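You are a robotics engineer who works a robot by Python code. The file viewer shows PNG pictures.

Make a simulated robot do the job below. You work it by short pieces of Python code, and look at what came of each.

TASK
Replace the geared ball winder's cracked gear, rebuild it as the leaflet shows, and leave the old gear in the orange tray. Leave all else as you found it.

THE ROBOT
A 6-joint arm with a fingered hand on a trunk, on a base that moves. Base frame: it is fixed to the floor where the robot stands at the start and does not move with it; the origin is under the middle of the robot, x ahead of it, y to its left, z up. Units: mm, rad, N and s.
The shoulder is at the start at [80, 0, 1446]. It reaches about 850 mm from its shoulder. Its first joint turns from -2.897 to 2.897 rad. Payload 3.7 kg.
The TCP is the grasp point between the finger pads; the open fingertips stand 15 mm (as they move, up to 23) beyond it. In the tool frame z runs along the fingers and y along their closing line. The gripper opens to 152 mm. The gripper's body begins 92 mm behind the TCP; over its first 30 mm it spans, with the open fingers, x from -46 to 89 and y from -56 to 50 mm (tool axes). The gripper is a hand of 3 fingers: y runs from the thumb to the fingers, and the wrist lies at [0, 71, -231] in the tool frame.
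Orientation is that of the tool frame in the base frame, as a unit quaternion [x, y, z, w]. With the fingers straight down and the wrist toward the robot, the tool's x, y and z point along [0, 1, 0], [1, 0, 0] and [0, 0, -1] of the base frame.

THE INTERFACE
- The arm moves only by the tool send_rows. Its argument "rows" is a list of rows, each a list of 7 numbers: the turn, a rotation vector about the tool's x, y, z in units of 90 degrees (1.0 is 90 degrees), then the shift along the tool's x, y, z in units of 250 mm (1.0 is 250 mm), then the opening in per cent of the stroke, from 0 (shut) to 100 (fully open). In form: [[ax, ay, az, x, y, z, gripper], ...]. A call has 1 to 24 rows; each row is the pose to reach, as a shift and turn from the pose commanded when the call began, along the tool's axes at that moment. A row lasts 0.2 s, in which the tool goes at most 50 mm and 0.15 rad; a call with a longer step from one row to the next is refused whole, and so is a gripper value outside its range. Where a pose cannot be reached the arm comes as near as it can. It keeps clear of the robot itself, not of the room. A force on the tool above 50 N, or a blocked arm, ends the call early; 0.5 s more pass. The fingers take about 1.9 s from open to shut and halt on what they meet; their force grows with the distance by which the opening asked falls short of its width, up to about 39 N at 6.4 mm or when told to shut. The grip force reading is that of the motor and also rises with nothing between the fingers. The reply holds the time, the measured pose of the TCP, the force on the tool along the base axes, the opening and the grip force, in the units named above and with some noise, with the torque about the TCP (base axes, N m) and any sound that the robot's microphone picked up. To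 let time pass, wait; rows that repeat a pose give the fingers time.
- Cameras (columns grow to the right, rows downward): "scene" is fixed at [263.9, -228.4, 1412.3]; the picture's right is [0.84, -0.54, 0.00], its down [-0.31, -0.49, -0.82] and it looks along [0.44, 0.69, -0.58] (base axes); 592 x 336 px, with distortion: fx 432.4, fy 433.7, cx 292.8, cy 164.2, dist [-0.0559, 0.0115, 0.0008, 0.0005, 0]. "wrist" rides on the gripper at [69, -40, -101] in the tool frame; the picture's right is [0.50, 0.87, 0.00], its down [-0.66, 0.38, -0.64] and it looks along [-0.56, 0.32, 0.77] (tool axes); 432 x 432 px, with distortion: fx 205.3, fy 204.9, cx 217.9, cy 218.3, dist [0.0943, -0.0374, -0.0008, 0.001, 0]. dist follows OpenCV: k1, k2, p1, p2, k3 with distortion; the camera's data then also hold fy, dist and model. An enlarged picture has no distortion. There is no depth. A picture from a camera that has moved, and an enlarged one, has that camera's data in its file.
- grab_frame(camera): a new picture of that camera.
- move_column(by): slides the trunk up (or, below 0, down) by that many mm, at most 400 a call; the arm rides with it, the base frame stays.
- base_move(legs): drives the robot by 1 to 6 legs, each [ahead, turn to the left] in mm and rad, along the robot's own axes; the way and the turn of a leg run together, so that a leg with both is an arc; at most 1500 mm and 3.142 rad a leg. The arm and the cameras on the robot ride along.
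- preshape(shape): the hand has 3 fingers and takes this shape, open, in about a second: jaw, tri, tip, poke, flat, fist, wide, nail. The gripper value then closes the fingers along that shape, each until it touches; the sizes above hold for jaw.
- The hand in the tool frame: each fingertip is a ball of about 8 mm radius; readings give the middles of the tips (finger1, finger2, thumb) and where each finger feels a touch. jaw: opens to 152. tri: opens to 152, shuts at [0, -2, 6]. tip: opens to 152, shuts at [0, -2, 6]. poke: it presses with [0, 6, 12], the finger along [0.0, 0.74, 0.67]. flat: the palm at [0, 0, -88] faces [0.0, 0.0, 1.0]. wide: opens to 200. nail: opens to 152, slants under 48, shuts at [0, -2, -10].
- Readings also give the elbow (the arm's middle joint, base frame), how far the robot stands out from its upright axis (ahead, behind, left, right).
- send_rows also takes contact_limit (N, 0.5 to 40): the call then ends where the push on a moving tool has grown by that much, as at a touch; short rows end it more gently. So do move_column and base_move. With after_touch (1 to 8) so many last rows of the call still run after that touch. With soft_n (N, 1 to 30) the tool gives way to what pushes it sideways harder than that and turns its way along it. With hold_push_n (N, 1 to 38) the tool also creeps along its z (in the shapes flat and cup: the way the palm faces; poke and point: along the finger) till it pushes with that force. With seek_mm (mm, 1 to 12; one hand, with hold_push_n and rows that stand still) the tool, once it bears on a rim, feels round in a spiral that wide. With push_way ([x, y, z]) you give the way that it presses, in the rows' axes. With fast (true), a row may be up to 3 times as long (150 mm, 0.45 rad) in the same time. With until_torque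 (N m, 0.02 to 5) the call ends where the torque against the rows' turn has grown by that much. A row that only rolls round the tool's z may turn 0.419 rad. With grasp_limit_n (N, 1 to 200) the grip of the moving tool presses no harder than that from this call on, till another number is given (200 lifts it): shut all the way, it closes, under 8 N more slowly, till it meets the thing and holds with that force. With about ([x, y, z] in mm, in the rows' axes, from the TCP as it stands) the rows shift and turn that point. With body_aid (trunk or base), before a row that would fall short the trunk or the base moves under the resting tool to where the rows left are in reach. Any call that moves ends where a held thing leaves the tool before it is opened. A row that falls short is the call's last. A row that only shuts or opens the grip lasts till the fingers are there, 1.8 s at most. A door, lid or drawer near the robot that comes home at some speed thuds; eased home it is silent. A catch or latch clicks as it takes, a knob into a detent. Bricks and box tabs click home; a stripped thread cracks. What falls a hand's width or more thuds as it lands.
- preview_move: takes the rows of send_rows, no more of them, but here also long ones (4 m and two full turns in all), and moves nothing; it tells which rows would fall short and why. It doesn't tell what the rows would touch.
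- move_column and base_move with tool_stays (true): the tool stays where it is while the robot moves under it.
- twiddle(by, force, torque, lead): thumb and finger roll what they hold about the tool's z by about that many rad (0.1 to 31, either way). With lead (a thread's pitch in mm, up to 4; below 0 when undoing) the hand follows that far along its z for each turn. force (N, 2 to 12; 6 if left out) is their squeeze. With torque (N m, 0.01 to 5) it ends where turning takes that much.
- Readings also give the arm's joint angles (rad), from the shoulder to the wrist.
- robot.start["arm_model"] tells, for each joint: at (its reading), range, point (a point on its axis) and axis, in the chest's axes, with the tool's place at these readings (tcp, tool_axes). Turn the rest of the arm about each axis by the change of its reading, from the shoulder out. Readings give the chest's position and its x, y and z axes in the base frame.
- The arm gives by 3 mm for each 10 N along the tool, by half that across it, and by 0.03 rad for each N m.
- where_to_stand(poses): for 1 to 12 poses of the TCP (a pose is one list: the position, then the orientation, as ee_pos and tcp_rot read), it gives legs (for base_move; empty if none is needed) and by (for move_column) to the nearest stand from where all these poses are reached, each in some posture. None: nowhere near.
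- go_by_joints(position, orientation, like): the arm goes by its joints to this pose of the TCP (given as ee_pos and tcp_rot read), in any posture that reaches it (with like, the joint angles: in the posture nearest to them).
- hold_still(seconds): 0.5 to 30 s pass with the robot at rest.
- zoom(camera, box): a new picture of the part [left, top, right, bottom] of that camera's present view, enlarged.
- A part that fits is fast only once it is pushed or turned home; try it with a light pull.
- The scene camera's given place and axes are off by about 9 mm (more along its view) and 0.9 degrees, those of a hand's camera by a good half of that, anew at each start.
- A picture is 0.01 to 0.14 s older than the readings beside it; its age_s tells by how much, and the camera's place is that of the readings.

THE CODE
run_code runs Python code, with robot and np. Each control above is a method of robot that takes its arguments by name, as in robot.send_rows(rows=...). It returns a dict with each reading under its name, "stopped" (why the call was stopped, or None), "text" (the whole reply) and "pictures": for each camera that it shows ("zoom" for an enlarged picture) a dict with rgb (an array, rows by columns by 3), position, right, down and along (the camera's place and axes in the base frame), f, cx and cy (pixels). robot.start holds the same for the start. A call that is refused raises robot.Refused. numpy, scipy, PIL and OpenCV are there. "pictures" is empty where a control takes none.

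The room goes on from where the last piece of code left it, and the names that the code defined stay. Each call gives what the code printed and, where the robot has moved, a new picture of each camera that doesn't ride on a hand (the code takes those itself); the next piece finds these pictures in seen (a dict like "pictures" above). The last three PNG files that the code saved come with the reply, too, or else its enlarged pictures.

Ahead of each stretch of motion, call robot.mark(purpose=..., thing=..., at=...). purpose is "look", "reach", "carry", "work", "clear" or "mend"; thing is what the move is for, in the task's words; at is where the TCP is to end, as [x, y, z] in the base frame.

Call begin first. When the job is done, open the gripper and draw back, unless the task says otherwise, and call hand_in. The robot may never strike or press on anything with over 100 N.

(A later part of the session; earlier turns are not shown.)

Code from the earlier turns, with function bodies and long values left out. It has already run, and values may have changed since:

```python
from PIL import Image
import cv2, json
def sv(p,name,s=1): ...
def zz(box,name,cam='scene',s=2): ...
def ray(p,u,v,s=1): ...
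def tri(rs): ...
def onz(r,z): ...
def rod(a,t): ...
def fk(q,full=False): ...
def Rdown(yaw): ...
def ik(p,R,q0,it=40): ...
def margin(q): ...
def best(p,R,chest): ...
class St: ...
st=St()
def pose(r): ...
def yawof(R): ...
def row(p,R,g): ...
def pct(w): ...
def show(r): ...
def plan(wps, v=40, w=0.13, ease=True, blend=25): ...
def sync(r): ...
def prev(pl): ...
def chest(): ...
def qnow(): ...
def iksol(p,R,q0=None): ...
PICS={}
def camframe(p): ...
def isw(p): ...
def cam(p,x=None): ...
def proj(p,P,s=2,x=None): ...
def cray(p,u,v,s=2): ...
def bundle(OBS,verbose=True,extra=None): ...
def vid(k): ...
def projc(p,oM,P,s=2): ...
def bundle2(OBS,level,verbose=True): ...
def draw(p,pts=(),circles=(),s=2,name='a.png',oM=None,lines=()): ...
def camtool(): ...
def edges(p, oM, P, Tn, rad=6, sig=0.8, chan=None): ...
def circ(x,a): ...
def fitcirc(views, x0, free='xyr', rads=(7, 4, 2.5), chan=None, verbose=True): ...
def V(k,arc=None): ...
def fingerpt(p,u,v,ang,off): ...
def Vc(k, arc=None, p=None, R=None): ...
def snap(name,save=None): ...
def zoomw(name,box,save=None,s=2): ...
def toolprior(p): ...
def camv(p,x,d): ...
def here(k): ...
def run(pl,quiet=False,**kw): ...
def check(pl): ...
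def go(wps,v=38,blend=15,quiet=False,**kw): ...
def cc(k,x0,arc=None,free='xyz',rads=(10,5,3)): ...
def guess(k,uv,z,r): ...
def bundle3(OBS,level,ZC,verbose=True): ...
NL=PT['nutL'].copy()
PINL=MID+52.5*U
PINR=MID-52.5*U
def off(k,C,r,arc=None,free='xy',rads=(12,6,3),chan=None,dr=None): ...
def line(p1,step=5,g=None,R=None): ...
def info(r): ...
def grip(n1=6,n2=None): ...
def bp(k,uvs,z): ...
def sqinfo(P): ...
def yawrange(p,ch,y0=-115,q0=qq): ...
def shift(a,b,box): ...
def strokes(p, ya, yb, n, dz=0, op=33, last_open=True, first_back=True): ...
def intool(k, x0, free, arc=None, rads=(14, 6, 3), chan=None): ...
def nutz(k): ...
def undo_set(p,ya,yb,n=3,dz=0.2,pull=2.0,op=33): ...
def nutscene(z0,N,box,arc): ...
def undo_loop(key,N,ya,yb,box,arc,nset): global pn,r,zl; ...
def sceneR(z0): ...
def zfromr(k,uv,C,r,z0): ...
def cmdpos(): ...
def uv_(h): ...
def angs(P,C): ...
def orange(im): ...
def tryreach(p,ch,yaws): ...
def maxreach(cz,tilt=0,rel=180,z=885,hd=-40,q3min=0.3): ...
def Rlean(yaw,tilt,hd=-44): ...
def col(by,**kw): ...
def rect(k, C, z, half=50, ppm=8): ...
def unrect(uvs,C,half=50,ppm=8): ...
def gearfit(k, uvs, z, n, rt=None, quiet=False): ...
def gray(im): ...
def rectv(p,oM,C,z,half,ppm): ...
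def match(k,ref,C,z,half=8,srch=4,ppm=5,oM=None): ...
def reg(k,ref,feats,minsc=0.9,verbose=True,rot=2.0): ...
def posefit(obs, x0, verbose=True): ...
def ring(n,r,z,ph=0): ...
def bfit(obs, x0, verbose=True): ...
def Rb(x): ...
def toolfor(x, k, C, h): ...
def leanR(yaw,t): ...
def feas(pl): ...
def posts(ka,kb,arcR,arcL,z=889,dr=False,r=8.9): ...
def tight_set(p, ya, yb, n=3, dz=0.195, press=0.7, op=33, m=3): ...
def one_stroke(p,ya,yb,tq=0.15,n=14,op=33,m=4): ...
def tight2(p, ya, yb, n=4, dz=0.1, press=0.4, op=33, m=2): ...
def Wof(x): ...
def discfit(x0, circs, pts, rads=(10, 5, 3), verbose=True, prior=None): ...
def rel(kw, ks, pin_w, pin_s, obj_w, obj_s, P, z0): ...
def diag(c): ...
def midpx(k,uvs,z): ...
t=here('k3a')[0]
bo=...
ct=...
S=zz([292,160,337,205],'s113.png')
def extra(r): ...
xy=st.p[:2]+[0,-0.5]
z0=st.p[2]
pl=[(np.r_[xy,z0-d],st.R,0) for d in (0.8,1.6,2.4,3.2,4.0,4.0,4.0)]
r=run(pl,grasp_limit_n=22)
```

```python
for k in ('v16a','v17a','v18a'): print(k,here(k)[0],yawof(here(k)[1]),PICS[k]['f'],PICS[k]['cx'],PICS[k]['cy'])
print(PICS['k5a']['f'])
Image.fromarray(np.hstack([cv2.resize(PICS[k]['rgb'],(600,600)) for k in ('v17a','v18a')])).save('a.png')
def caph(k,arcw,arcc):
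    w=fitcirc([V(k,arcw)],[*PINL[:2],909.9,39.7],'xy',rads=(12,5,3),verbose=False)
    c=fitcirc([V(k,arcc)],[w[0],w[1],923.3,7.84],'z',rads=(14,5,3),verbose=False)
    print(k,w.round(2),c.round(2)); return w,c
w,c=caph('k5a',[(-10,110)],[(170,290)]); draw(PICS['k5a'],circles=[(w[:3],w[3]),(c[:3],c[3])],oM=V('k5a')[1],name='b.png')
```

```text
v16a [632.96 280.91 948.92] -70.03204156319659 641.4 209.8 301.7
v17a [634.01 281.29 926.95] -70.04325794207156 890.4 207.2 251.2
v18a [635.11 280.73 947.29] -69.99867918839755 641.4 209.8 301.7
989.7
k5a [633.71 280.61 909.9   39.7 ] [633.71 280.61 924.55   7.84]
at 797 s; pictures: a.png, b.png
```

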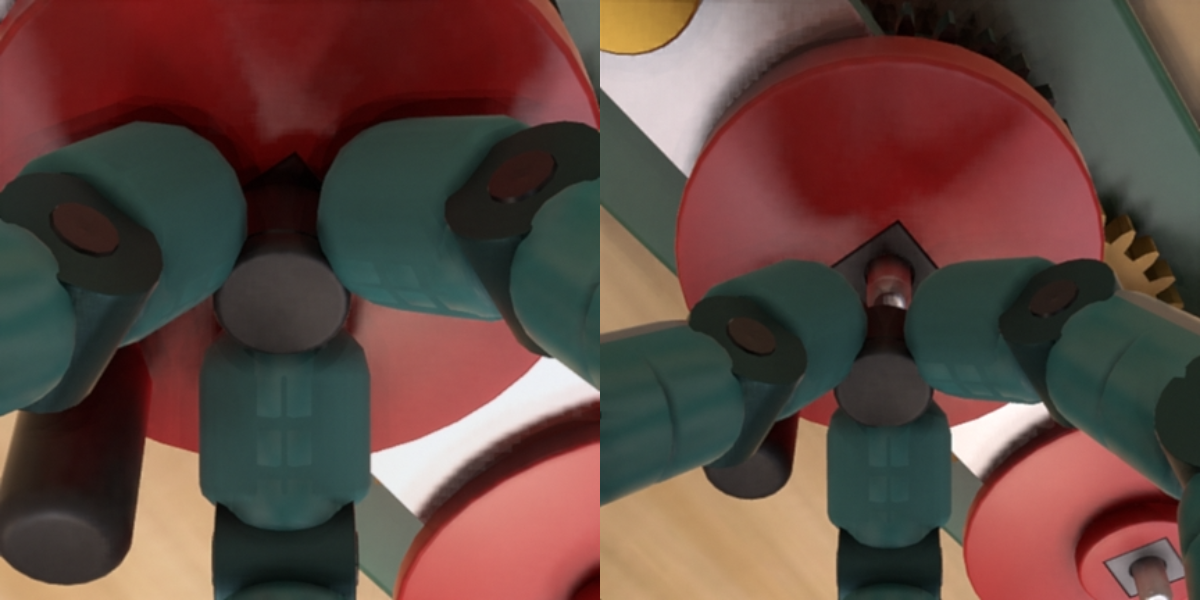

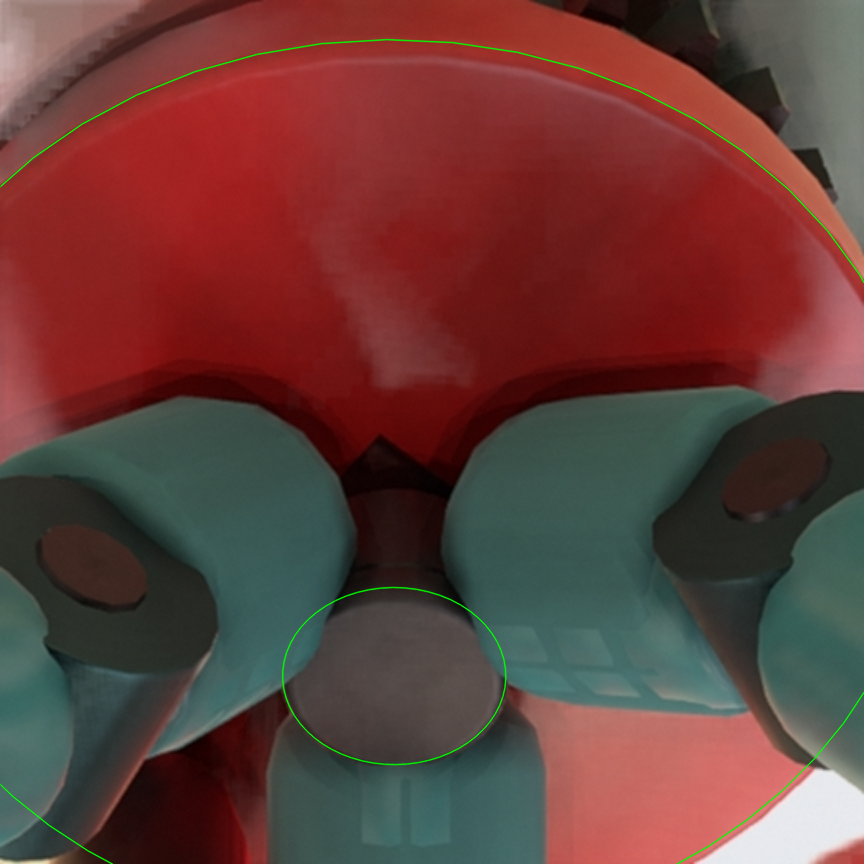

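```python
import inspect
print(st.p, st.g, yawof(st.R))
print(list(PICS.keys()))
```

```text
[634.18 279.73 923.  ] 0 -72.0
['v1', 'v1a', 'v1b', 'v2', 'v2a', 'v2b', 'v2c', 'v3', 'v3a', 'v3b', 'v3c', 'W1', 'W2', 'S1', 'S2', 'v3d', 'v4', 'v4a', 'v4b', 'v4c', 'v5b', 'v5', 'v6b', 'v6', 'm1', 'm2', 'm2a', 'S3', 'S4', 'm2b', 'm3b', 'v7', 'v7a', 'v7b', 'v7c', 'v8a', 'v9a', 'v9', 'v10a', 'v10', 'v10b', 'v10c', 'v11a', 'v11', 'v12a', 'v12', 'v12b', 'v12c', 'v13a', 'v13', 'v14a', 'v15a', 'v15', 'm4a', 'm4', 'm5a', 'v16a', 'v16', 'v17a', 'v17', 'v18a', 'v18', 'm6a', 'v19a', 'v19', 'v20a', 'v21a', 'v22a', 'v23a', 'S5', 'm7a', 'm7', 'm8a', 'm8', 'S6', 'S7', 'v24a', 'v24', 'v25a', 'v26a', 'm9a', 'm9', 'm10a', 'S8', 'v27a', 'v27', 'v28a', 'S9', 'v29a', 'S10', 'v30a', 'S11', 'v31a', 'v32a', 'S12', 'v33a', 'v34a', 'S13', 'n0', 'n1', 'Sx', 'S14', 'm11a', 'm11', 'm12a', 'v35a', 'v35', 'v36a', 'v36', 'v37', 'm13a', 'm13', 'S15', 'S16', 'S17', 'm14a', 'v38a', 'v38', 'v38b', 'v38c', 'v39a', 'v40a', 'v41a', 'v42a', 'v43a', 'v44a', 'v45a', 'v46a', 'v46', 'S18', 'v47a', 'v48a', 'v49a', 'v50a', 'v50', 'v51a', 'v51', 'm15', 'm15a', 'm15b', 'm16', 'm16a', 'm16b', 'S19', 'S20', 'm17', 'm17a', 'm17b', 'm18', 'm18a', 'm18b', 'v52a', 'v52', 'v52b', 'v53', 'v54', 'v55', 'v56', 'v57', 'v58', 'v59', 'v60', 'v61', 'S21', 'v61a', 'v62', 'v63', 'v64', 'v65', 'v66', 'v67', 'v67a', 'v68', 'v69', 't1', 't1a', 'S22', 'S23', 't2', 't3', 't4', 'g1', 'g1a', 'g2', 'g3a', 'g3', 'g4', 'g4a', 'S24', 'g5', 'S25', 'g6a', 'g6', 'b1', 'b1a', 'S26', 'b2a', 'b3a', 'b3', 'b4a', 'b4', 'S27', 'b5a', 'b5', 'S28', 'b6', 'S29', 'b7', 'p1a', 'p1', 'S30', 'p2a', 'p2', 'p3a', 'p3', 'S31', 'p4', 'S32', 'S33', 'p5', 'r1', 'r1a', 'S34', 'S35', 'S36', 'r2', 'r3', 'r4', 'r4a', 'r4b', 'r4c', 'r5a', 'r5b', 'r5', 'r6a', 'r6b', 'r6', 'S37',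 'r7a', 'r7b', 'r7', 'S38', 'r8a', 'r8b', 'r8', 'S39', 'r8c', 'r8d', 'r9a', 'r9b', 'r9', 'S40', 'r10', 'r11', 'n2a', 'n2', 'S41', 'n3a', 'n4a', 'n4', 'S42', 'n5a', 'S43', 'S44', 'n6a', 'S45', 'n7a', 'S46', 'n8', 'n9a', 'n9', 'S47', 'n10a', 'n11a', 'n11', 'S48', 'n12a', 'S49', 'n13a', 'n14a', 'c0', 'c1a', 'c1', 'S50', 'S51', 'c2a', 'c3a', 'c4a', 'c4b', 'c4', 'S52', 'c5a', 'c5b', 'c5', 'S53', 'c6b', 'c6', 'S54', 'c7', 'S55', 'S56', 'c8', 'q1a', 'q1b', 'S57', 'q2b', 'q3a', 'q4a', 'q5a', 'q5b', 'q5', 'S58', 'q6b', 'S59', 'q7b', 'S60', 'k0', 'k1a', 'S61', 'k2a', 'k3a', 'k3', 'S62', 'k4a', 'S63', 'k5a']
at 797 s; pictures: none, as the robot has not moved
```

```python
z=zoomw('k5b',[175,140,265,230],'k5b.png')
sv(PICS['v17a'],'v17a.png',2)
PICS['S64']=zz([292,160,337,205],'S64.png')
print(PICS['v17a']['rgb'].shape,PICS['v17a'].get('cmd'))
print(st.last['text'])
```

```text
(432, 432, 3) (array([634.14, 280.48, 924.38]), array([[ 0.94,  0.34,  0.  ],
       [ 0.34, -0.94,  0.  ],
       [ 0.  ,  0.  , -1.  ]]))
time: 796.8
ee_pos: [634.6, 279.7, 925.1]
tcp_rot: [0.988, 0.156, 0.003, 0.001]
wrist_force: [-1.0, -1.2, 4.9]
mean force: [-0.88, -1.38, 5.62]
ft_torque: [0.03, 0.04, 0.0]
grip_width: 13.8
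gripper_force: 22.7
shape: tip
fingertips: [[10.7, 5.6, 5.0], [-10.4, 6.5, 4.9], [-0.7, -13.1, 5.3]]
touch: [[6.7, 2.5, 4.3], [-6.1, 3.1, 3.6], [-0.5, -10.1, 6.0]]
joint angles: [-0.398, 0.887, 0.0, 0.951, 0.702, -1.717, 1.806]
elbow: [412.8, 109.9, 1122.1]
joints allow a turn about the tool's z of: [1.222, -0.524]
trunk travel left (down, up): [-670.0, 170.0]
robot x, y, heading: [67.6, 0.5, 0.001]
stands out: [643.0, 268.0, 364.0, 304.0]
chest position: [68.4, -0.4, 1310.2]
chest axes: [[1.0, 0.0001, 0.0008], [-0.0001, 1.0, 0.0005], [-0.0008, -0.0005, 1.0]]
at 797 s; pictures: k5b.png, v17a.png, S64.png
```

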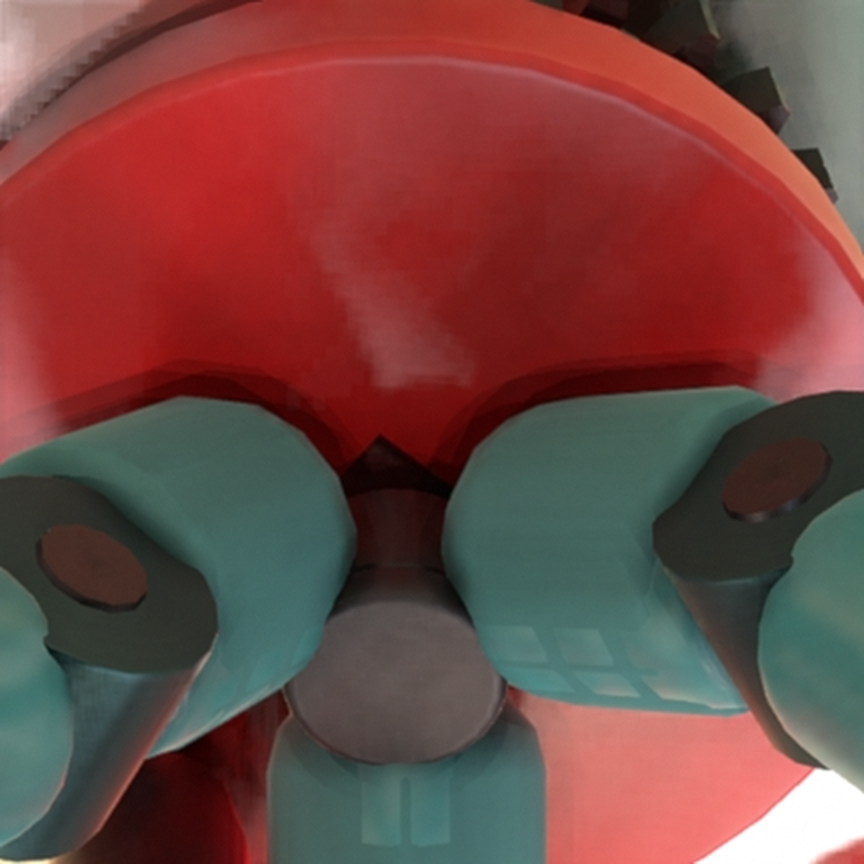

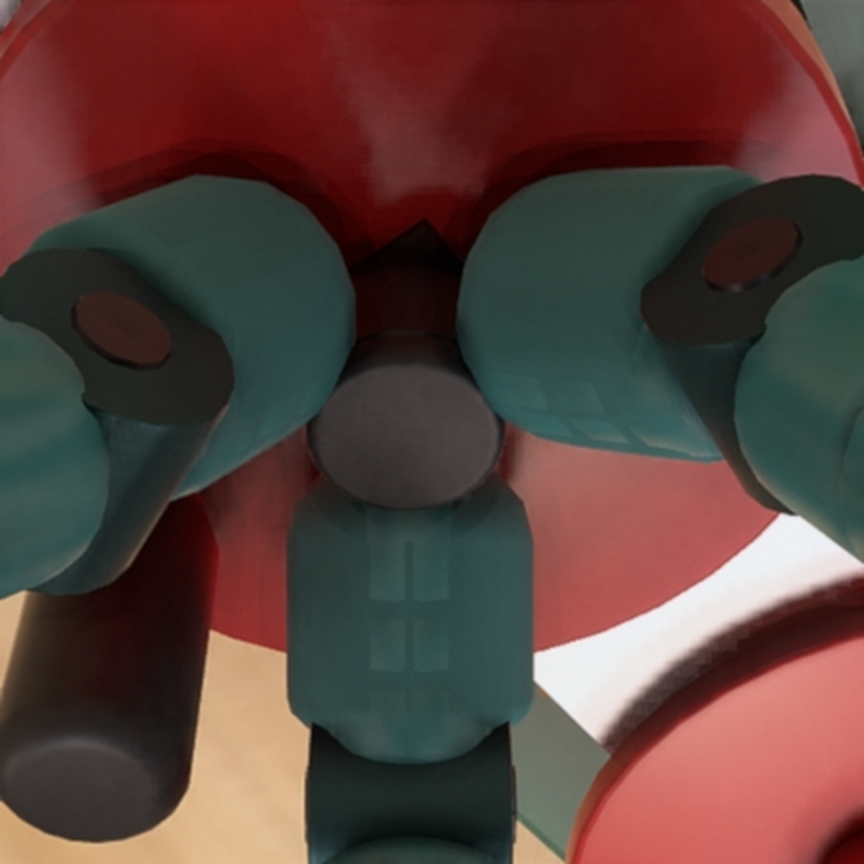

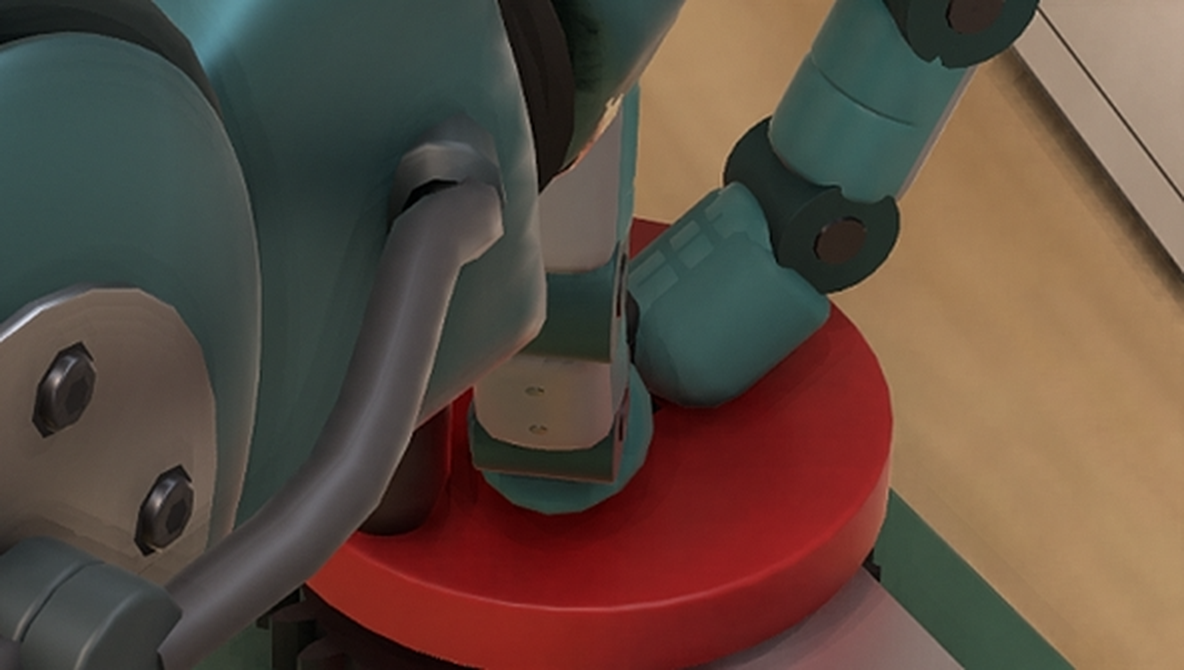

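```python
robot.mark(purpose='work',thing='black cap on the crank pin',at=[634.2,279.7,923.5])
xy=st.p[:2].copy();R=st.R.copy()
r=run([(np.r_[xy,z_],R,0) for z_ in (922,921,920,919.5,919.5,919.5)],grasp_limit_n=22); info(r); extra(r)
z=zoomw('k6a',[175,140,265,230],'k6a.png')
```

```text
t 798.5 p [634.5 279.8 924.8] yaw -72.2 tilt [0.55 0.2 ] F [-1.8, -2.0, 10.3] T [0.1, 0.08, 0.0] w 14.2 gf 22.0 stop: None
tips [[10.7, 5.6, 5.0], [-10.4, 6.5, 4.9], [-0.7, -13.1, 5.3]] touch [[6.8, 2.8, 5.0], [-5.2, 2.6, 4.1], [0.0, -10.0, 6.6]] meanF [-1.08, -1.4, 11.55] 
['mean force: [-1.08, -1.4, 11.55]']
at 798 s; pictures: scene, k6a.png
```

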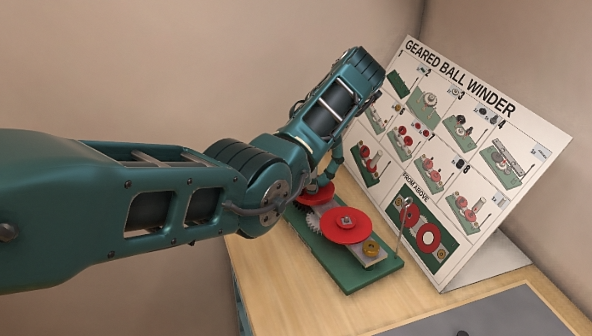

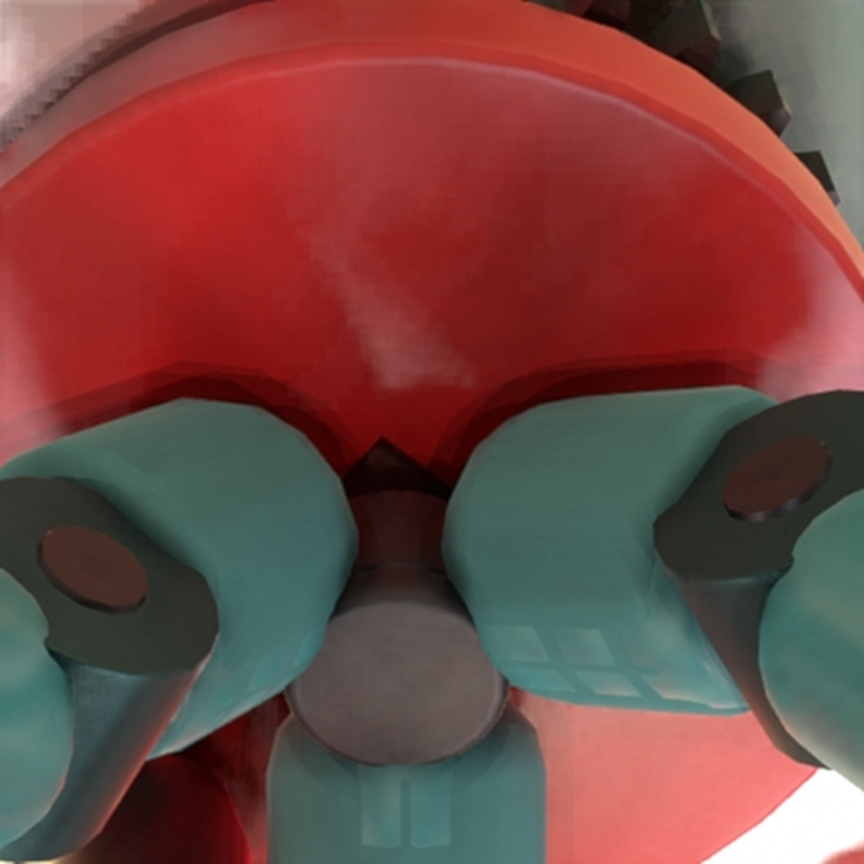

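```python
for k,aw in (('v17a',[(-5,12),(92,108),(255,290),(196,206)]),('k6a',[(0,100),(275,290)]),('k5a',[(0,100)])):
    try:
        w,c=caph(k,aw,[(120,340)])
        draw(PICS[k],circles=[(w[:3],w[3]),(c[:3],c[3])],oM=V(k)[1],name='d_'+k+'.png')
        print(here(k)[0])
    except Exception as e: print(k,e)
print(bp('v17a',[(426,220)],910.2),bp('k6a',[(381,438)],910.2))
```

```text
v17a [633.56 281.16 909.9   39.7 ] [633.56 281.16 923.54   7.84]
[634.01 281.29 926.95]
k6a [633.56 281.15 909.9   39.7 ] [633.56 281.15 924.29   7.84]
[633.98 280.17 925.42]
k5a [633.7  280.61 909.9   39.7 ] [633.7  280.61 924.51   7.84]
[634.27 279.58 925.82]
[[641.89 288.91 910.2 ]] [[640.3  290.07 910.2 ]]
at 798 s; pictures: d_v17a.png, d_k6a.png, d_k5a.png
```

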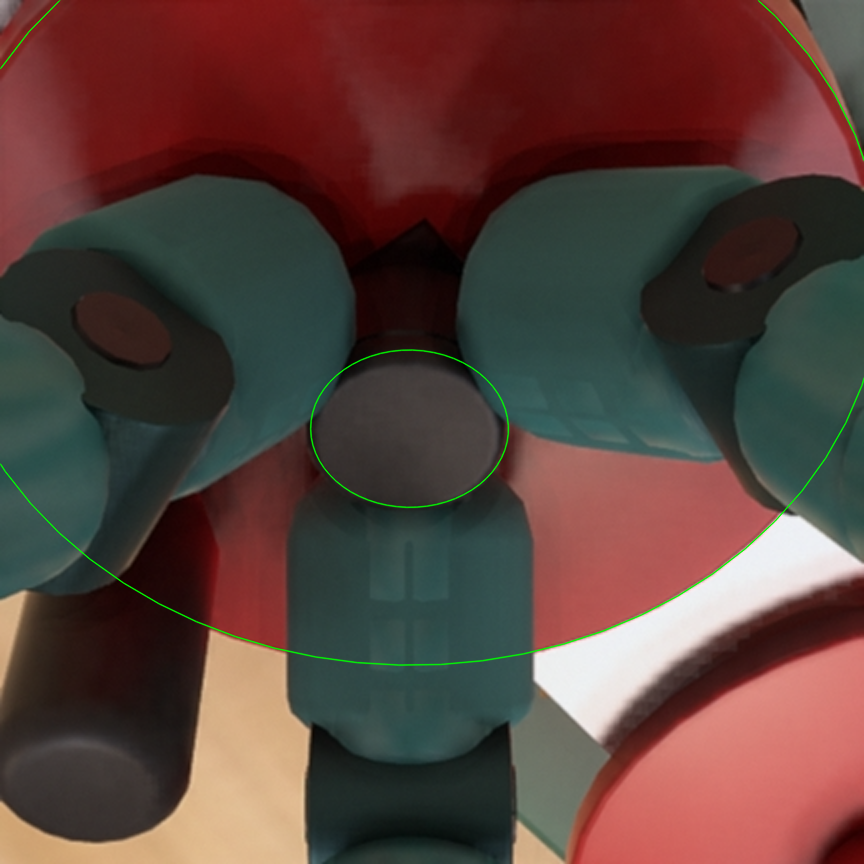

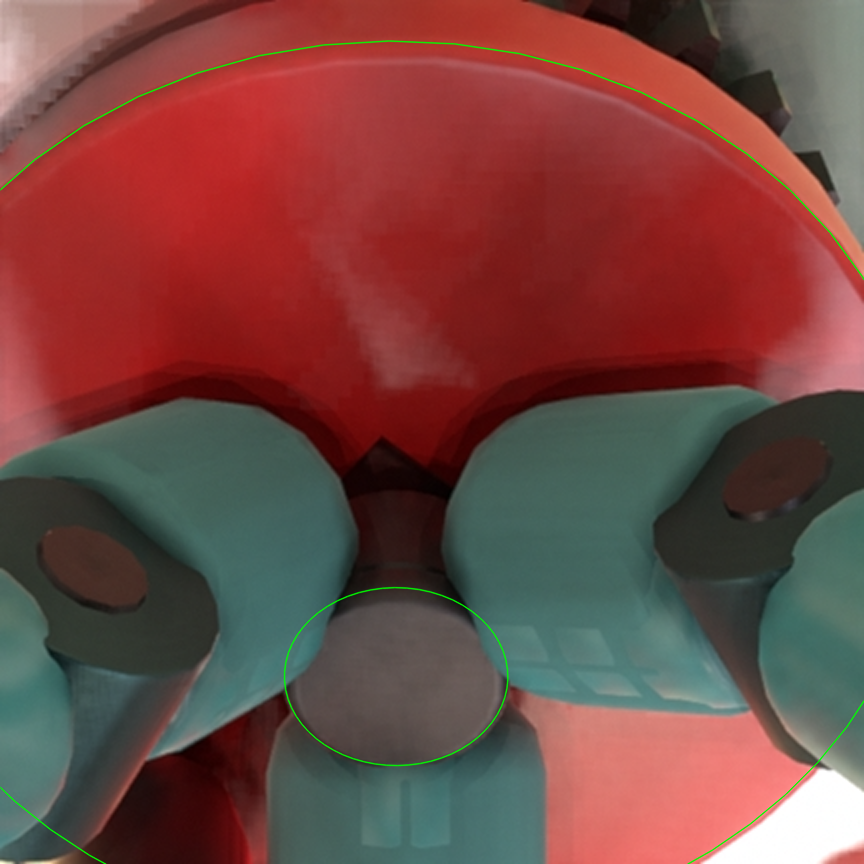

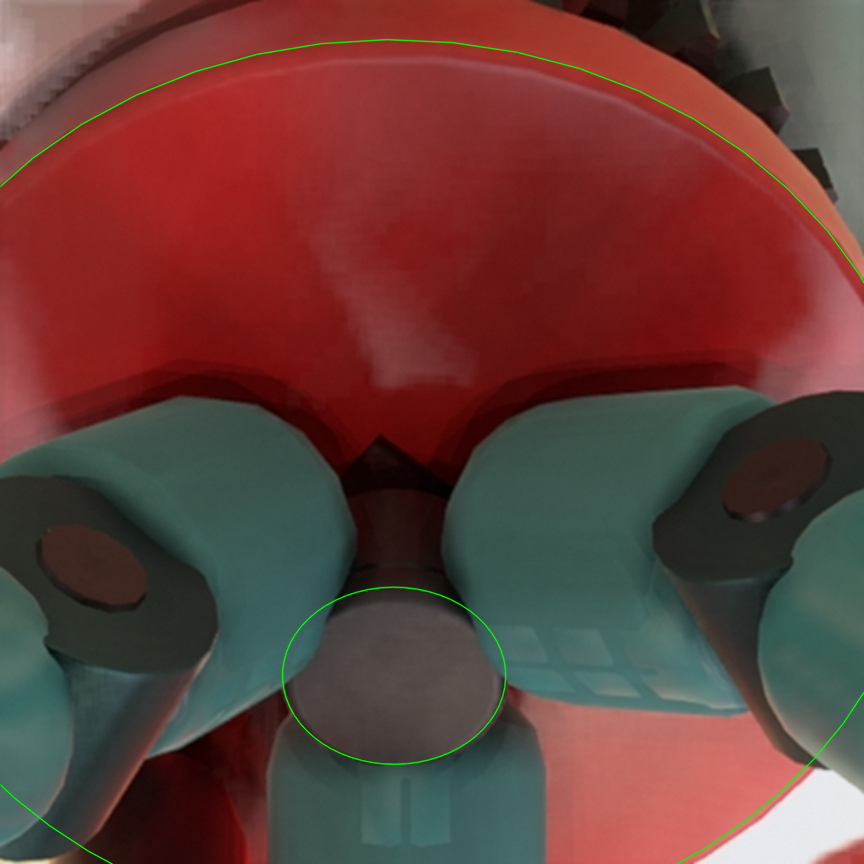

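```python
r=run([(np.r_[xy,z_],R,0) for z_ in (918.5,917.5,916.5,916,916,916)],grasp_limit_n=30); info(r); extra(r)
z=zoomw('k7a',[175,140,265,230],'k7a.png')
caph('k7a',[(0,100),(275,290)],[(120,340)]); print(here('k7a')[0])
```

```text
t 800.2 p [634.2 279.8 926.2] yaw -72.2 tilt [0.55 0.2 ] F [-1.3, -2.2, 16.4] T [0.05, 0.1, -0.02] w 14.8 gf 29.6 stop: None
tips [[10.3, 6.1, 4.7], [-9.8, 6.5, 4.2], [-0.3, -12.2, 4.0]] touch [[7.3, 2.8, 4.7], [-7.1, 2.7, 6.0], [0.2, -10.1, 5.9]] meanF [-1.03, -1.79, 16.6] 
['mean force: [-1.03, -1.79, 16.6]']
k7a [632.64 279.77 909.9   39.7 ] [632.64 279.77 923.53   7.84]
[633.78 280.15 925.97]
at 800 s; pictures: scene, k7a.png
```

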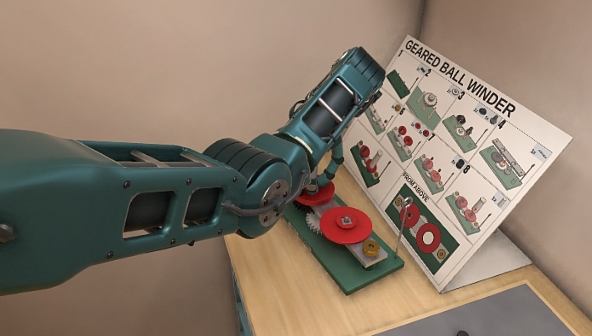

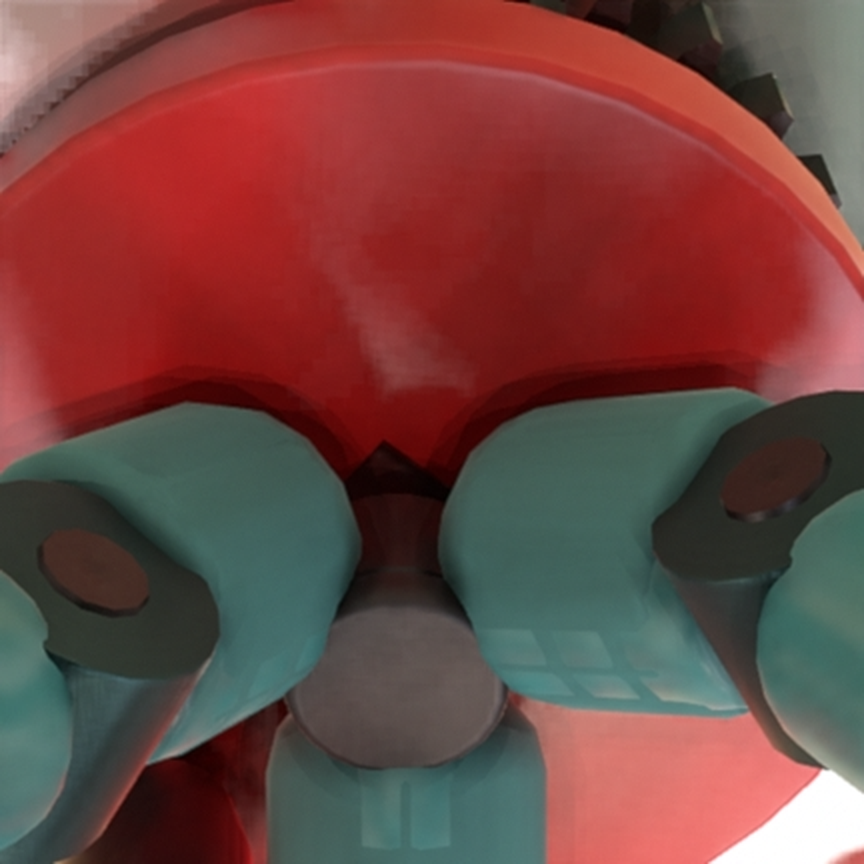

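```python
r=run([(np.r_[xy,z_],R,0) for z_ in (919,923,926.5,928.5,929.5,929.5,929.5,929.5)],grasp_limit_n=22); info(r); extra(r)
z=zoomw('k8a',[175,140,265,230],'k8a.png')
caph('k8a',[(0,100),(275,290)],[(120,340)]); print(here('k8a')[0])
```

```text
t 802.3 p [634.1 280.3 929.4] yaw -72.1 tilt [ 0.26 -0.19] F [0.6, 0.0, 0.4] T [-0.02, 0.0, 0.0] w 14.1 gf 21.6 stop: None
tips [[10.5, 6.5, 5.1], [-10.2, 6.1, 4.4], [-0.6, -13.6, 5.1]] touch [[7.0, 2.9, 3.5], [-6.4, 1.9, 3.6], [0.4, -9.1, 4.1]] meanF [0.02, 0.07, 0.19] 
['mean force: [0.02, 0.07, 0.19]']
k8a [632.94 280.88 909.9   39.7 ] [632.94 280.88 926.58   7.84]
[634.3  280.6  929.13]
at 802 s; pictures: scene, k8a.png
```

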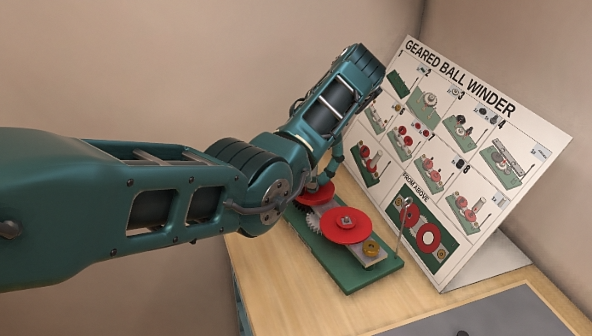

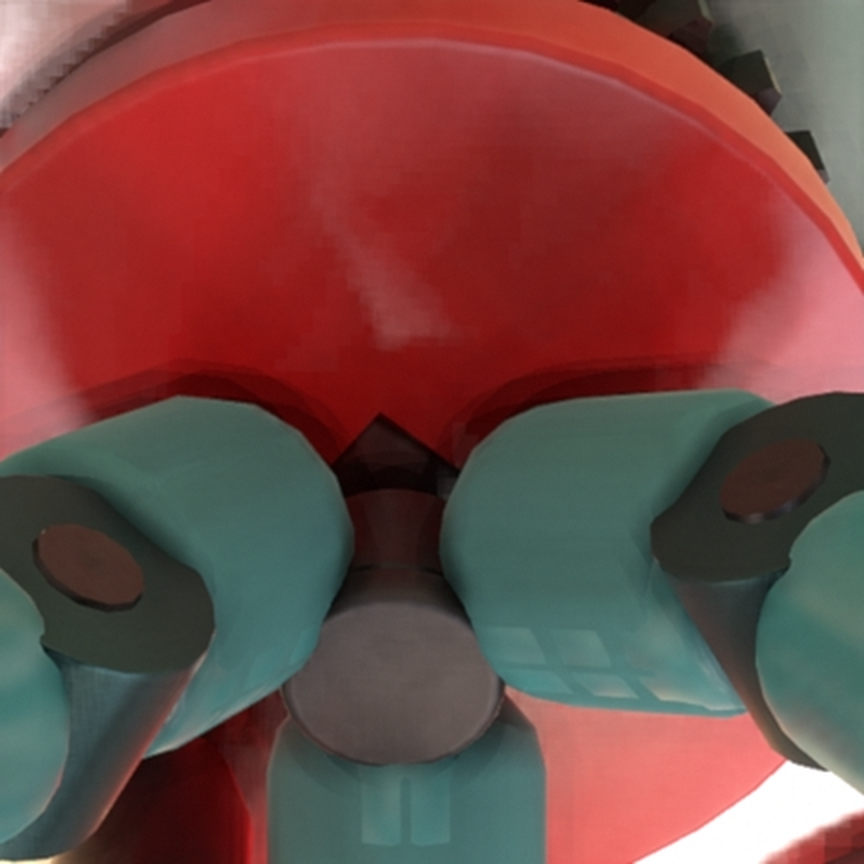

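```python
g=globals()
for k,v in list(g.items()):
    if k.startswith('__'): continue
    if isinstance(v,(list,dict)) and len(v)>8: print(k,type(v).__name__,len(v))
for k in ['v14a','v15a','v15','m4a','m5a','v16a','v16','v17a','v17','v18a','v18','m6a','v19a','v20a','v21a','v22a','v23a','k0','k1a','k2a','k3a','k4a']:
    p=PICS[k]
    try: print(k,p.get('cmd',[None])[0],here(k)[0].round(2),round(yawof(here(k)[1]),1),[x for x in p.keys() if x not in ('rgb','position','right','down','along','f','cx','cy','cmd')])
    except Exception as e: print(k,e)
import os,glob
print(sorted(glob.glob('*.png'),key=os.path.getmtime)[:80])
```

```text
z dict 12
S1 dict 10
S2 dict 10
W1 dict 10
W2 dict 10
W0 dict 13
S0 dict 12
seeds list 9
A dict 9
B dict 9
r dict 22
PICS dict 331
OBS dict 14
PT dict 14
PARK dict 13
g dict 322
S21 dict 10
sc list 14
m list 14
S22 dict 9
S23 dict 9
big list 22
small list 12
S dict 9
v14a [628.8 175.9 927.6] [627.82 175.93 926.93] -119.9 ['age_s', 'tcp']
v15a [628.8 175.9 947.6] [628.67 175.54 947.24] -119.8 ['age_s', 'tcp']
v15 [628.8 175.9 947.6] [628.67 175.54 947.24] -119.8 ['fy', 'dist', 'model', 'age_s', 'tcp', 'tips']
m4a [650.  -65.  871.5] [650.12 -64.51 871.81] -135.1 ['age_s', 'tcp']
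m5a [650.  -65.  871.5] [649.93 -64.63 871.96] -135.1 ['age_s', 'tcp']
v16a [633.38 280.93 946.  ] [632.96 280.91 948.92] -70.0 ['age_s', 'tcp', '_f']
v16 [633.38 280.93 946.  ] [632.96 280.91 948.92] -70.0 ['fy', 'dist', 'model', 'age_s', 'tcp', 'tips']
v17a [634.14 280.48 924.38] [634.01 281.29 926.95] -70.0 ['age_s', 'tcp', '_f']
v17 [634.14 280.48 924.38] [634.01 281.29 926.95] -70.0 ['fy', 'dist', 'model', 'age_s', 'tcp', 'tips']
v18a [634.14 280.48 945.38] [635.11 280.73 947.29] -70.0 ['age_s', 'tcp']
v18 [634.14 280.48 945.38] [635.11 280.73 947.29] -70.0 ['fy', 'dist', 'model', 'age_s', 'tcp', 'tips']
m6a [600. -52. 872.] [599.9  -52.57 873.07] -135.0 ['age_s', 'tcp']
v19a [628.31 176.05 942.  ] [628.5  177.11 943.07] -120.0 ['age_s', 'tcp']
v20a [628.37 175.95 920.5 ] [627.91 176.64 920.3 ] -120.0 ['age_s', 'tcp']
v21a [628.37 175.95 920.5 ] [627.88 176.16 923.04] -120.0 ['age_s', 'tcp']
v22a [628.37 175.95 928.5 ] [628.08 175.57 928.29] -120.0 ['age_s', 'tcp']
v23a [628.37 175.95 954.5 ] [627.08 175.34 953.9 ] -120.0 ['age_s', 'tcp']
k0 [628.31 175.45 950.  ] [626.93 175.63 949.96] -130.2 ['fy', 'dist', 'model', 'age_s', 'tcp', 'tips']
k1a [600.7 -50.8 892. ] [599.41 -52.04 892.06] -136.1 ['age_s', 'tcp', '_f']
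k2a [601.4 -50.1 873. ] [599.95 -49.47 873.24] -136.1 ['age_s', 'tcp']
k3a [633.38 280.93 944.  ] [633.92 280.67 942.13] -72.1 ['age_s', 'tcp', '_f']
k4a [634.18 280.23 927.  ] [633.97 279.98 926.89] -72.1 ['age_s', 'tcp']
['v53.png', 's53.png', 's53b.png', 'v54.png', 'v55.png', 's55.png', 'v56.png', 's56.png', 'v57.png', 's57.png', 'v58.png', 's58.png', 'v59.png', 's59.png', 'v60.png', 'v61.png', 's61.png', 's62.png', 'v61a.png', 'v62.png', 'v63.png', 's63.png', 'v64.png', 's64.png', 'v65.png', 's65.png', 'c.png', 'v67.png', 'v67a.png', 's67.png', 'v68.png', 's68.png', 'v69.png', 's69.png', 't1.png', 't1a.png', 's70.png', 's71.png', 't2.png', 't3.png', 't4.png', 'g1.png', 'g1a.png', 'g2.png', 'g3a.png', 'g3.png', 'g4.png', 's72.png', 'g5.png', 's73.png', 'g6a.png', 'b1.png', 'b1a.png', 's74.png', 'b2a.png', 'b3a.png', 'b3.png', 'b4a.png', 'b4.png', 's75.png', 'b5a.png', 's76.png', 's77.png', 'b7.png', 'p1a.png', 's78.png', 'p2a.png', 'p3a.png', 'p3.png', 's79.png', 'p4.png', 's80.png', 's81.png', 'p5.png', 'r1.png', 'r1a.png', 's82.png', 's83.png', 's84.png', 'r2.png']
at 802 s; pictures: none, as the robot has not moved
```

```python
from PIL import Image
a=zz([340,60,520,260],'leaf.png',s=2)
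ims=[np.array(Image.fromarray(PICS[k]['rgb']).resize((600,600),Image.LANCZOS)) for k in ['v14a','v15a','v16a','v18a','k1a','k3a']]
Image.fromarray(np.vstack([np.hstack(ims[:3]),np.hstack(ims[3:])])).save('caps.png')
print(sorted(glob.glob('*.png'))[:400])
```

```text
['S64.png', 'a.png', 'b.png', 'b1.png', 'b1a.png', 'b2a.png', 'b3.png', 'b3a.png', 'b4.png', 'b4a.png', 'b5a.png', 'b7.png', 'c.png', 'c1.png', 'c1a.png', 'c2a.png', 'c3a.png', 'c4a.png', 'c4b.png', 'c5b.png', 'c6.png', 'c6b.png', 'c7.png', 'c8.png', 'caps.png', 'd_k5a.png', 'd_k6a.png', 'd_v17a.png', 'g1.png', 'g1a.png', 'g2.png', 'g3.png', 'g3a.png', 'g4.png', 'g5.png', 'g6a.png', 'k0.png', 'k1a.png', 'k2a.png', 'k3.png', 'k3a.png', 'k4a.png', 'k5a.png', 'k5b.png', 'k6a.png', 'k7a.png', 'k8a.png', 'leaf.png', 'n10a.png', 'n11.png', 'n11a.png', 'n12a.png', 'n13a.png', 'n14a.png', 'n2.png', 'n2a.png', 'n3a.png', 'n4.png', 'n4a.png', 'n5a.png', 'n6a.png', 'n7a.png', 'n9a.png', 'p1a.png', 'p2a.png', 'p3.png', 'p3a.png', 'p4.png', 'p5.png', 'q1a.png', 'q1b.png', 'q2b.png', 'q3a.png', 'q4a.png', 'q5a.png', 'q5b.png', 'q6b.png', 'q7b.png', 'r1.png', 'r10.png', 'r1a.png', 'r2.png', 'r3.png', 'r4.png', 'r4a.png', 'r4b.png', 'r4c.png', 'r5.png', 'r5a.png', 'r5b.png', 'r6a.png', 'r6b.png', 'r7a.png', 'r7b.png', 'r8a.png', 'r8b.png', 'r8c.png', 'r8d.png', 'r9a.png', 'r9b.png', 's100.png', 's101.png', 's102.png', 's103.png', 's104.png', 's105.png', 's106.png', 's107.png', 's108.png', 's109.png', 's110.png', 's111.png', 's112.png', 's113.png', 's53.png', 's53b.png', 's55.png', 's56.png', 's57.png', 's58.png', 's59.png', 's61.png', 's62.png', 's63.png', 's64.png', 's65.png', 's67.png', 's68.png', 's69.png', 's70.png', 's71.png', 's72.png', 's73.png', 's74.png', 's75.png', 's76.png', 's77.png', 's78.png', 's79.png', 's80.png',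 's81.png', 's82.png', 's83.png', 's84.png', 's85.png', 's86.png', 's87.png', 's88.png', 's89.png', 's90.png', 's91.png', 's92.png', 's93.png', 's94.png', 's95.png', 's96.png', 's97.png', 's98.png', 's99.png', 't1.png', 't1a.png', 't2.png', 't3.png', 't4.png', 'v17a.png', 'v53.png', 'v54.png', 'v55.png', 'v56.png', 'v57.png', 'v58.png', 'v59.png', 'v60.png', 'v61.png', 'v61a.png', 'v62.png', 'v63.png', 'v64.png', 'v65.png', 'v67.png', 'v67a.png', 'v68.png', 'v69.png']
at 802 s; pictures: leaf.png, caps.png
```

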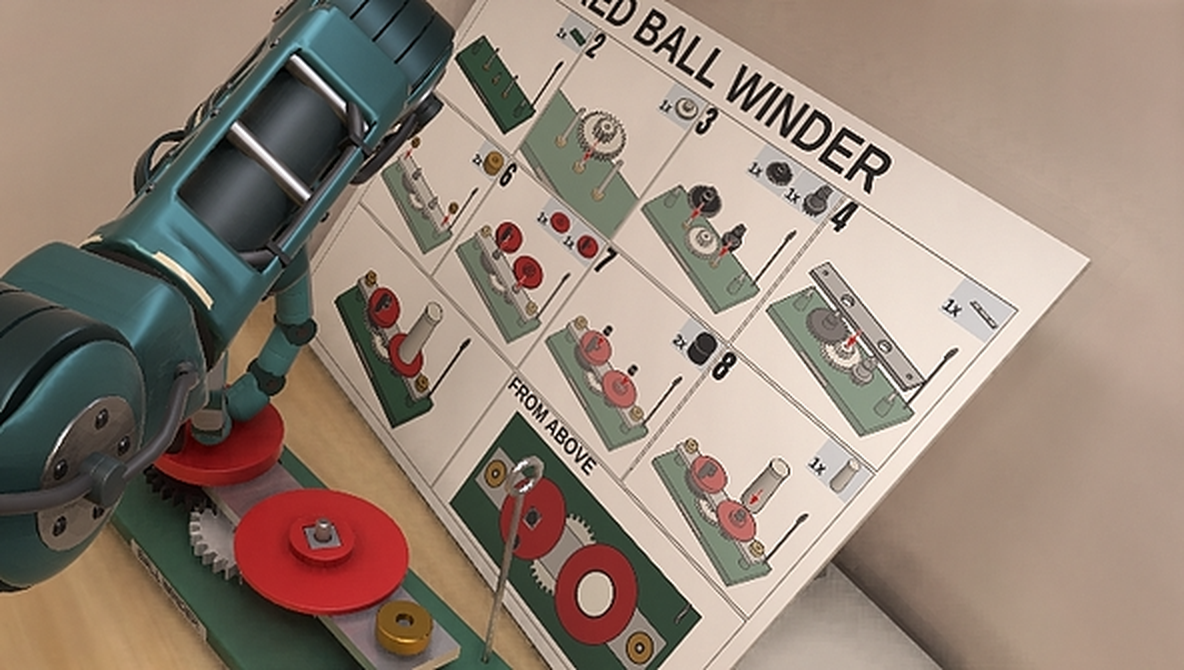

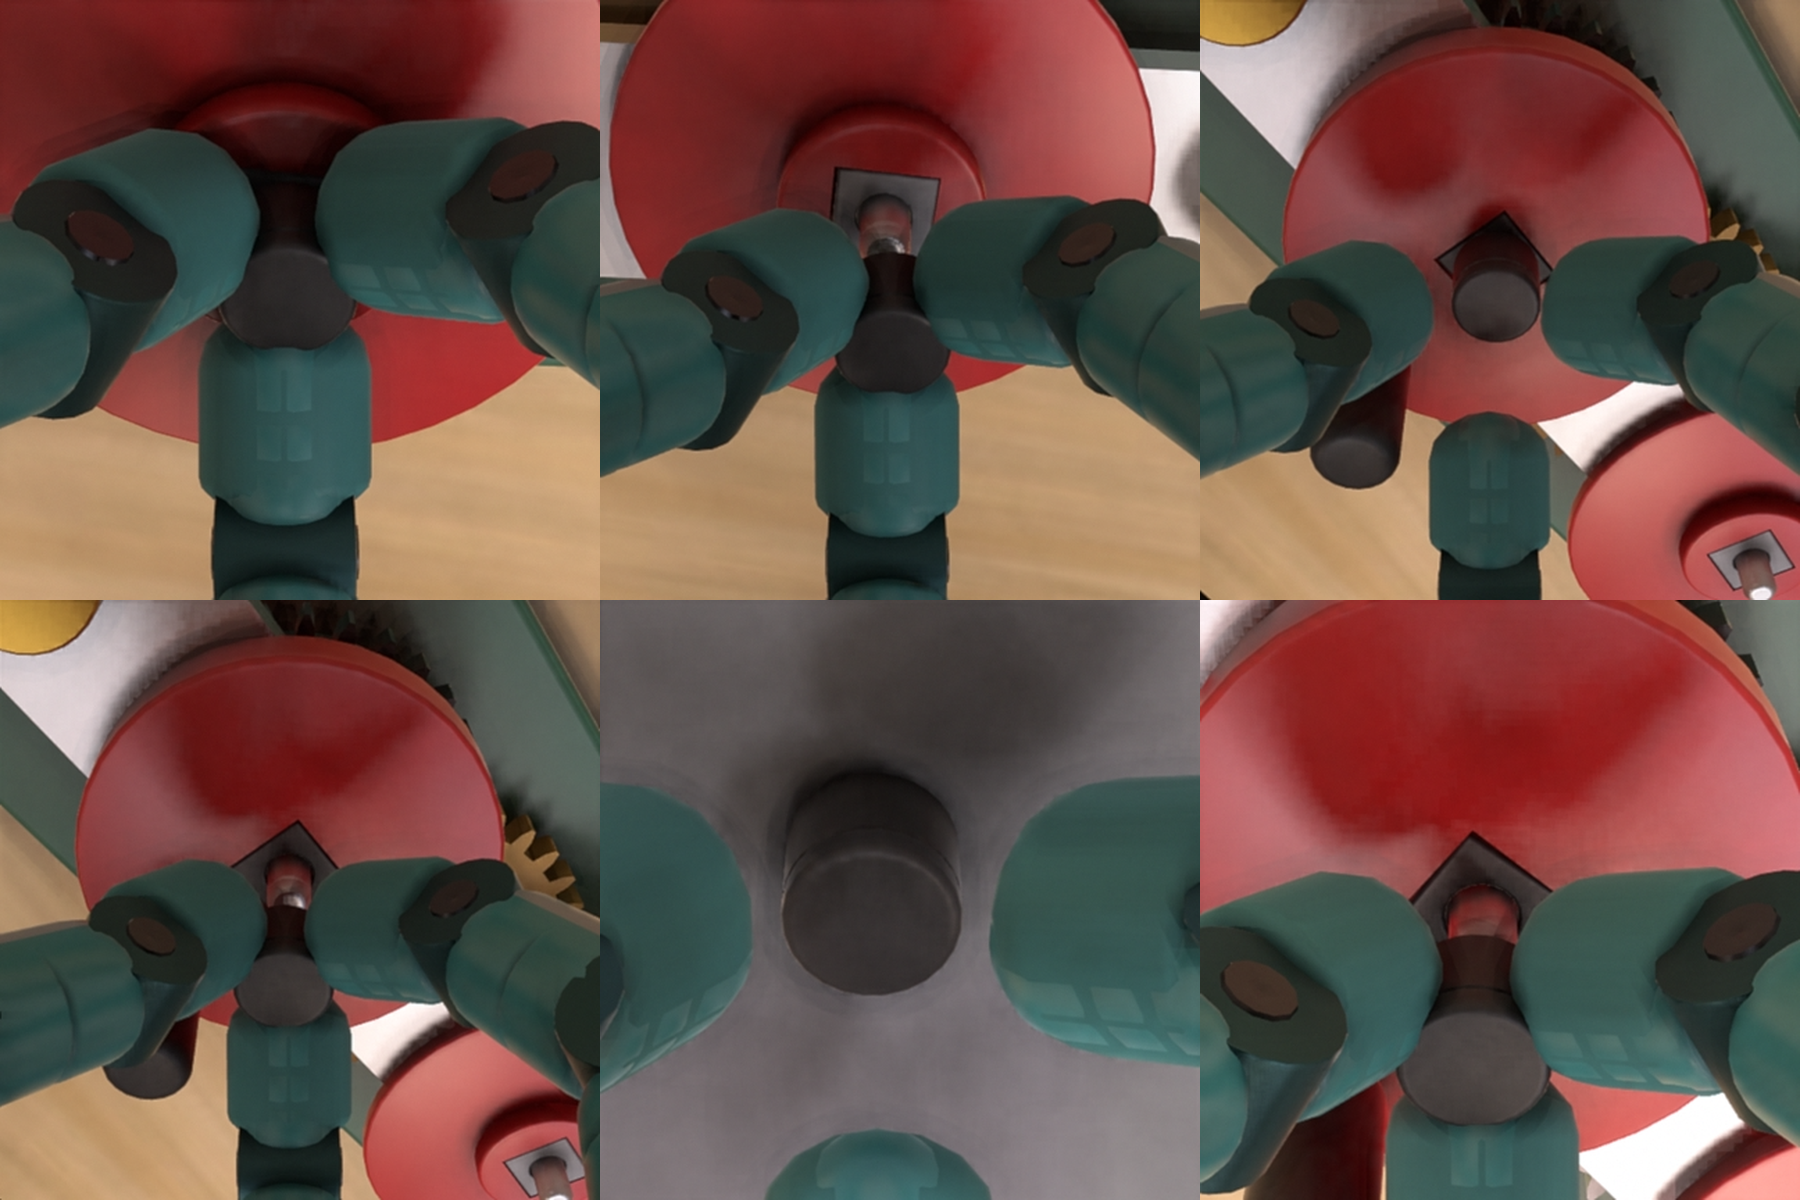

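```python
ks=['v7a','v8a','v9a','v10a','v10b','v10c','v11a','v12a','v12b','v12c','v13a','v14a']
for k in ks:
    p=PICS[k]
    try: print(k,p.get('cmd',[None])[0],here(k)[0].round(2),round(yawof(here(k)[1]),1),p.get('tcp'))
    except Exception as e: print(k,e)
ims=[np.array(Image.fromarray(PICS[k]['rgb']).resize((450,450),Image.LANCZOS)) for k in ks]
Image.fromarray(np.vstack([np.hstack(ims[:4]),np.hstack(ims[4:8]),np.hstack(ims[8:])])).save('caps.png')
```

```text
v7a [626.4 174.9 946. ] [625.94 176.4  946.64] -119.8 (array([626.5, 176.5, 946.7]), array([[ 0.87, -0.5 , -0.  ],
       [-0.5 , -0.87,  0.  ],
       [-0.  ,  0.  , -1.  ]]))
v8a [628.67 174.37 922.8 ] [628.62 175.62 922.54] -119.8 (array([628.8, 175.2, 922.8]), array([[ 0.87, -0.5 ,  0.  ],
       [-0.5 , -0.87,  0.  ],
       [-0.  , -0.  , -1.  ]]))
v9a [628.67 174.37 925.5 ] [627.65 174.57 924.06] -119.8 (array([628.5, 173.9, 924.6]), array([[ 0.87, -0.5 ,  0.  ],
       [-0.5 , -0.87, -0.  ],
       [ 0.  ,  0.  , -1.  ]]))
v10a [628.83 175.06 926.26] [628.74 174.97 925.87] -119.9 (array([628.6, 175.4, 926. ]), array([[ 0.87, -0.5 , -0.01],
       [-0.5 , -0.87, -0.01],
       [-0.  ,  0.01, -1.  ]]))
v10b [628.83 175.06 926.26] [628.74 174.99 925.87] -119.9 (array([628.6, 175.4, 926. ]), array([[ 0.87, -0.5 , -0.01],
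       [-0.5 , -0.87, -0.01],
       [-0.  ,  0.01, -1.  ]]))
v10c [628.83 175.06 926.26] [628.74 174.99 925.87] -119.9 (array([628.6, 175.4, 926. ]), array([[ 0.87, -0.5 , -0.01],
       [-0.5 , -0.87, -0.01],
       [-0.  ,  0.01, -1.  ]]))
v11a [628.8 175.9 926.6] [628.67 176.33 926.59] -119.8 (array([628.7, 175.8, 926.3]), array([[ 0.87, -0.5 ,  0.  ],
       [-0.5 , -0.87,  0.  ],
       [-0.  , -0.  , -1.  ]]))
v12a [628.8 175.9 926.6] [628.42 175.89 926.21] -119.8 (array([628.5, 176.1, 926. ]), array([[ 0.87, -0.5 ,  0.  ],
       [-0.5 , -0.87,  0.  ],
       [-0.  , -0.  , -1.  ]]))
v12b [628.8 175.9 926.6] [628.42 175.89 926.21] -119.8 (array([628.5, 176.1, 926. ]), array([[ 0.87, -0.5 ,  0.  ],
       [-0.5 , -0.87,  0.  ],
       [-0.  , -0.  , -1.  ]]))
v12c [628.8 175.9 926.6] [628.42 175.89 926.21] -119.8 (array([628.5, 176.1, 926. ]), array([[ 0.87, -0.5 ,  0.  ],
       [-0.5 , -0.87,  0.  ],
       [-0.  , -0.  , -1.  ]]))
v13a [628.8 175.9 927.6] [628.62 176.03 926.94] -119.8 (array([629.1, 174.9, 927. ]), array([[ 0.87, -0.5 , -0.  ],
       [-0.5 , -0.87,  0.  ],
       [-0.  , -0.  , -1.  ]]))
v14a [628.8 175.9 927.6] [627.82 175.93 926.93] -119.9 (array([628.2, 175.4, 927. ]), array([[ 0.87, -0.5 , -0.  ],
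       [-0.5 , -0.87,  0.  ],
       [-0.  , -0.  , -1.  ]]))
at 802 s; pictures: caps.png
```

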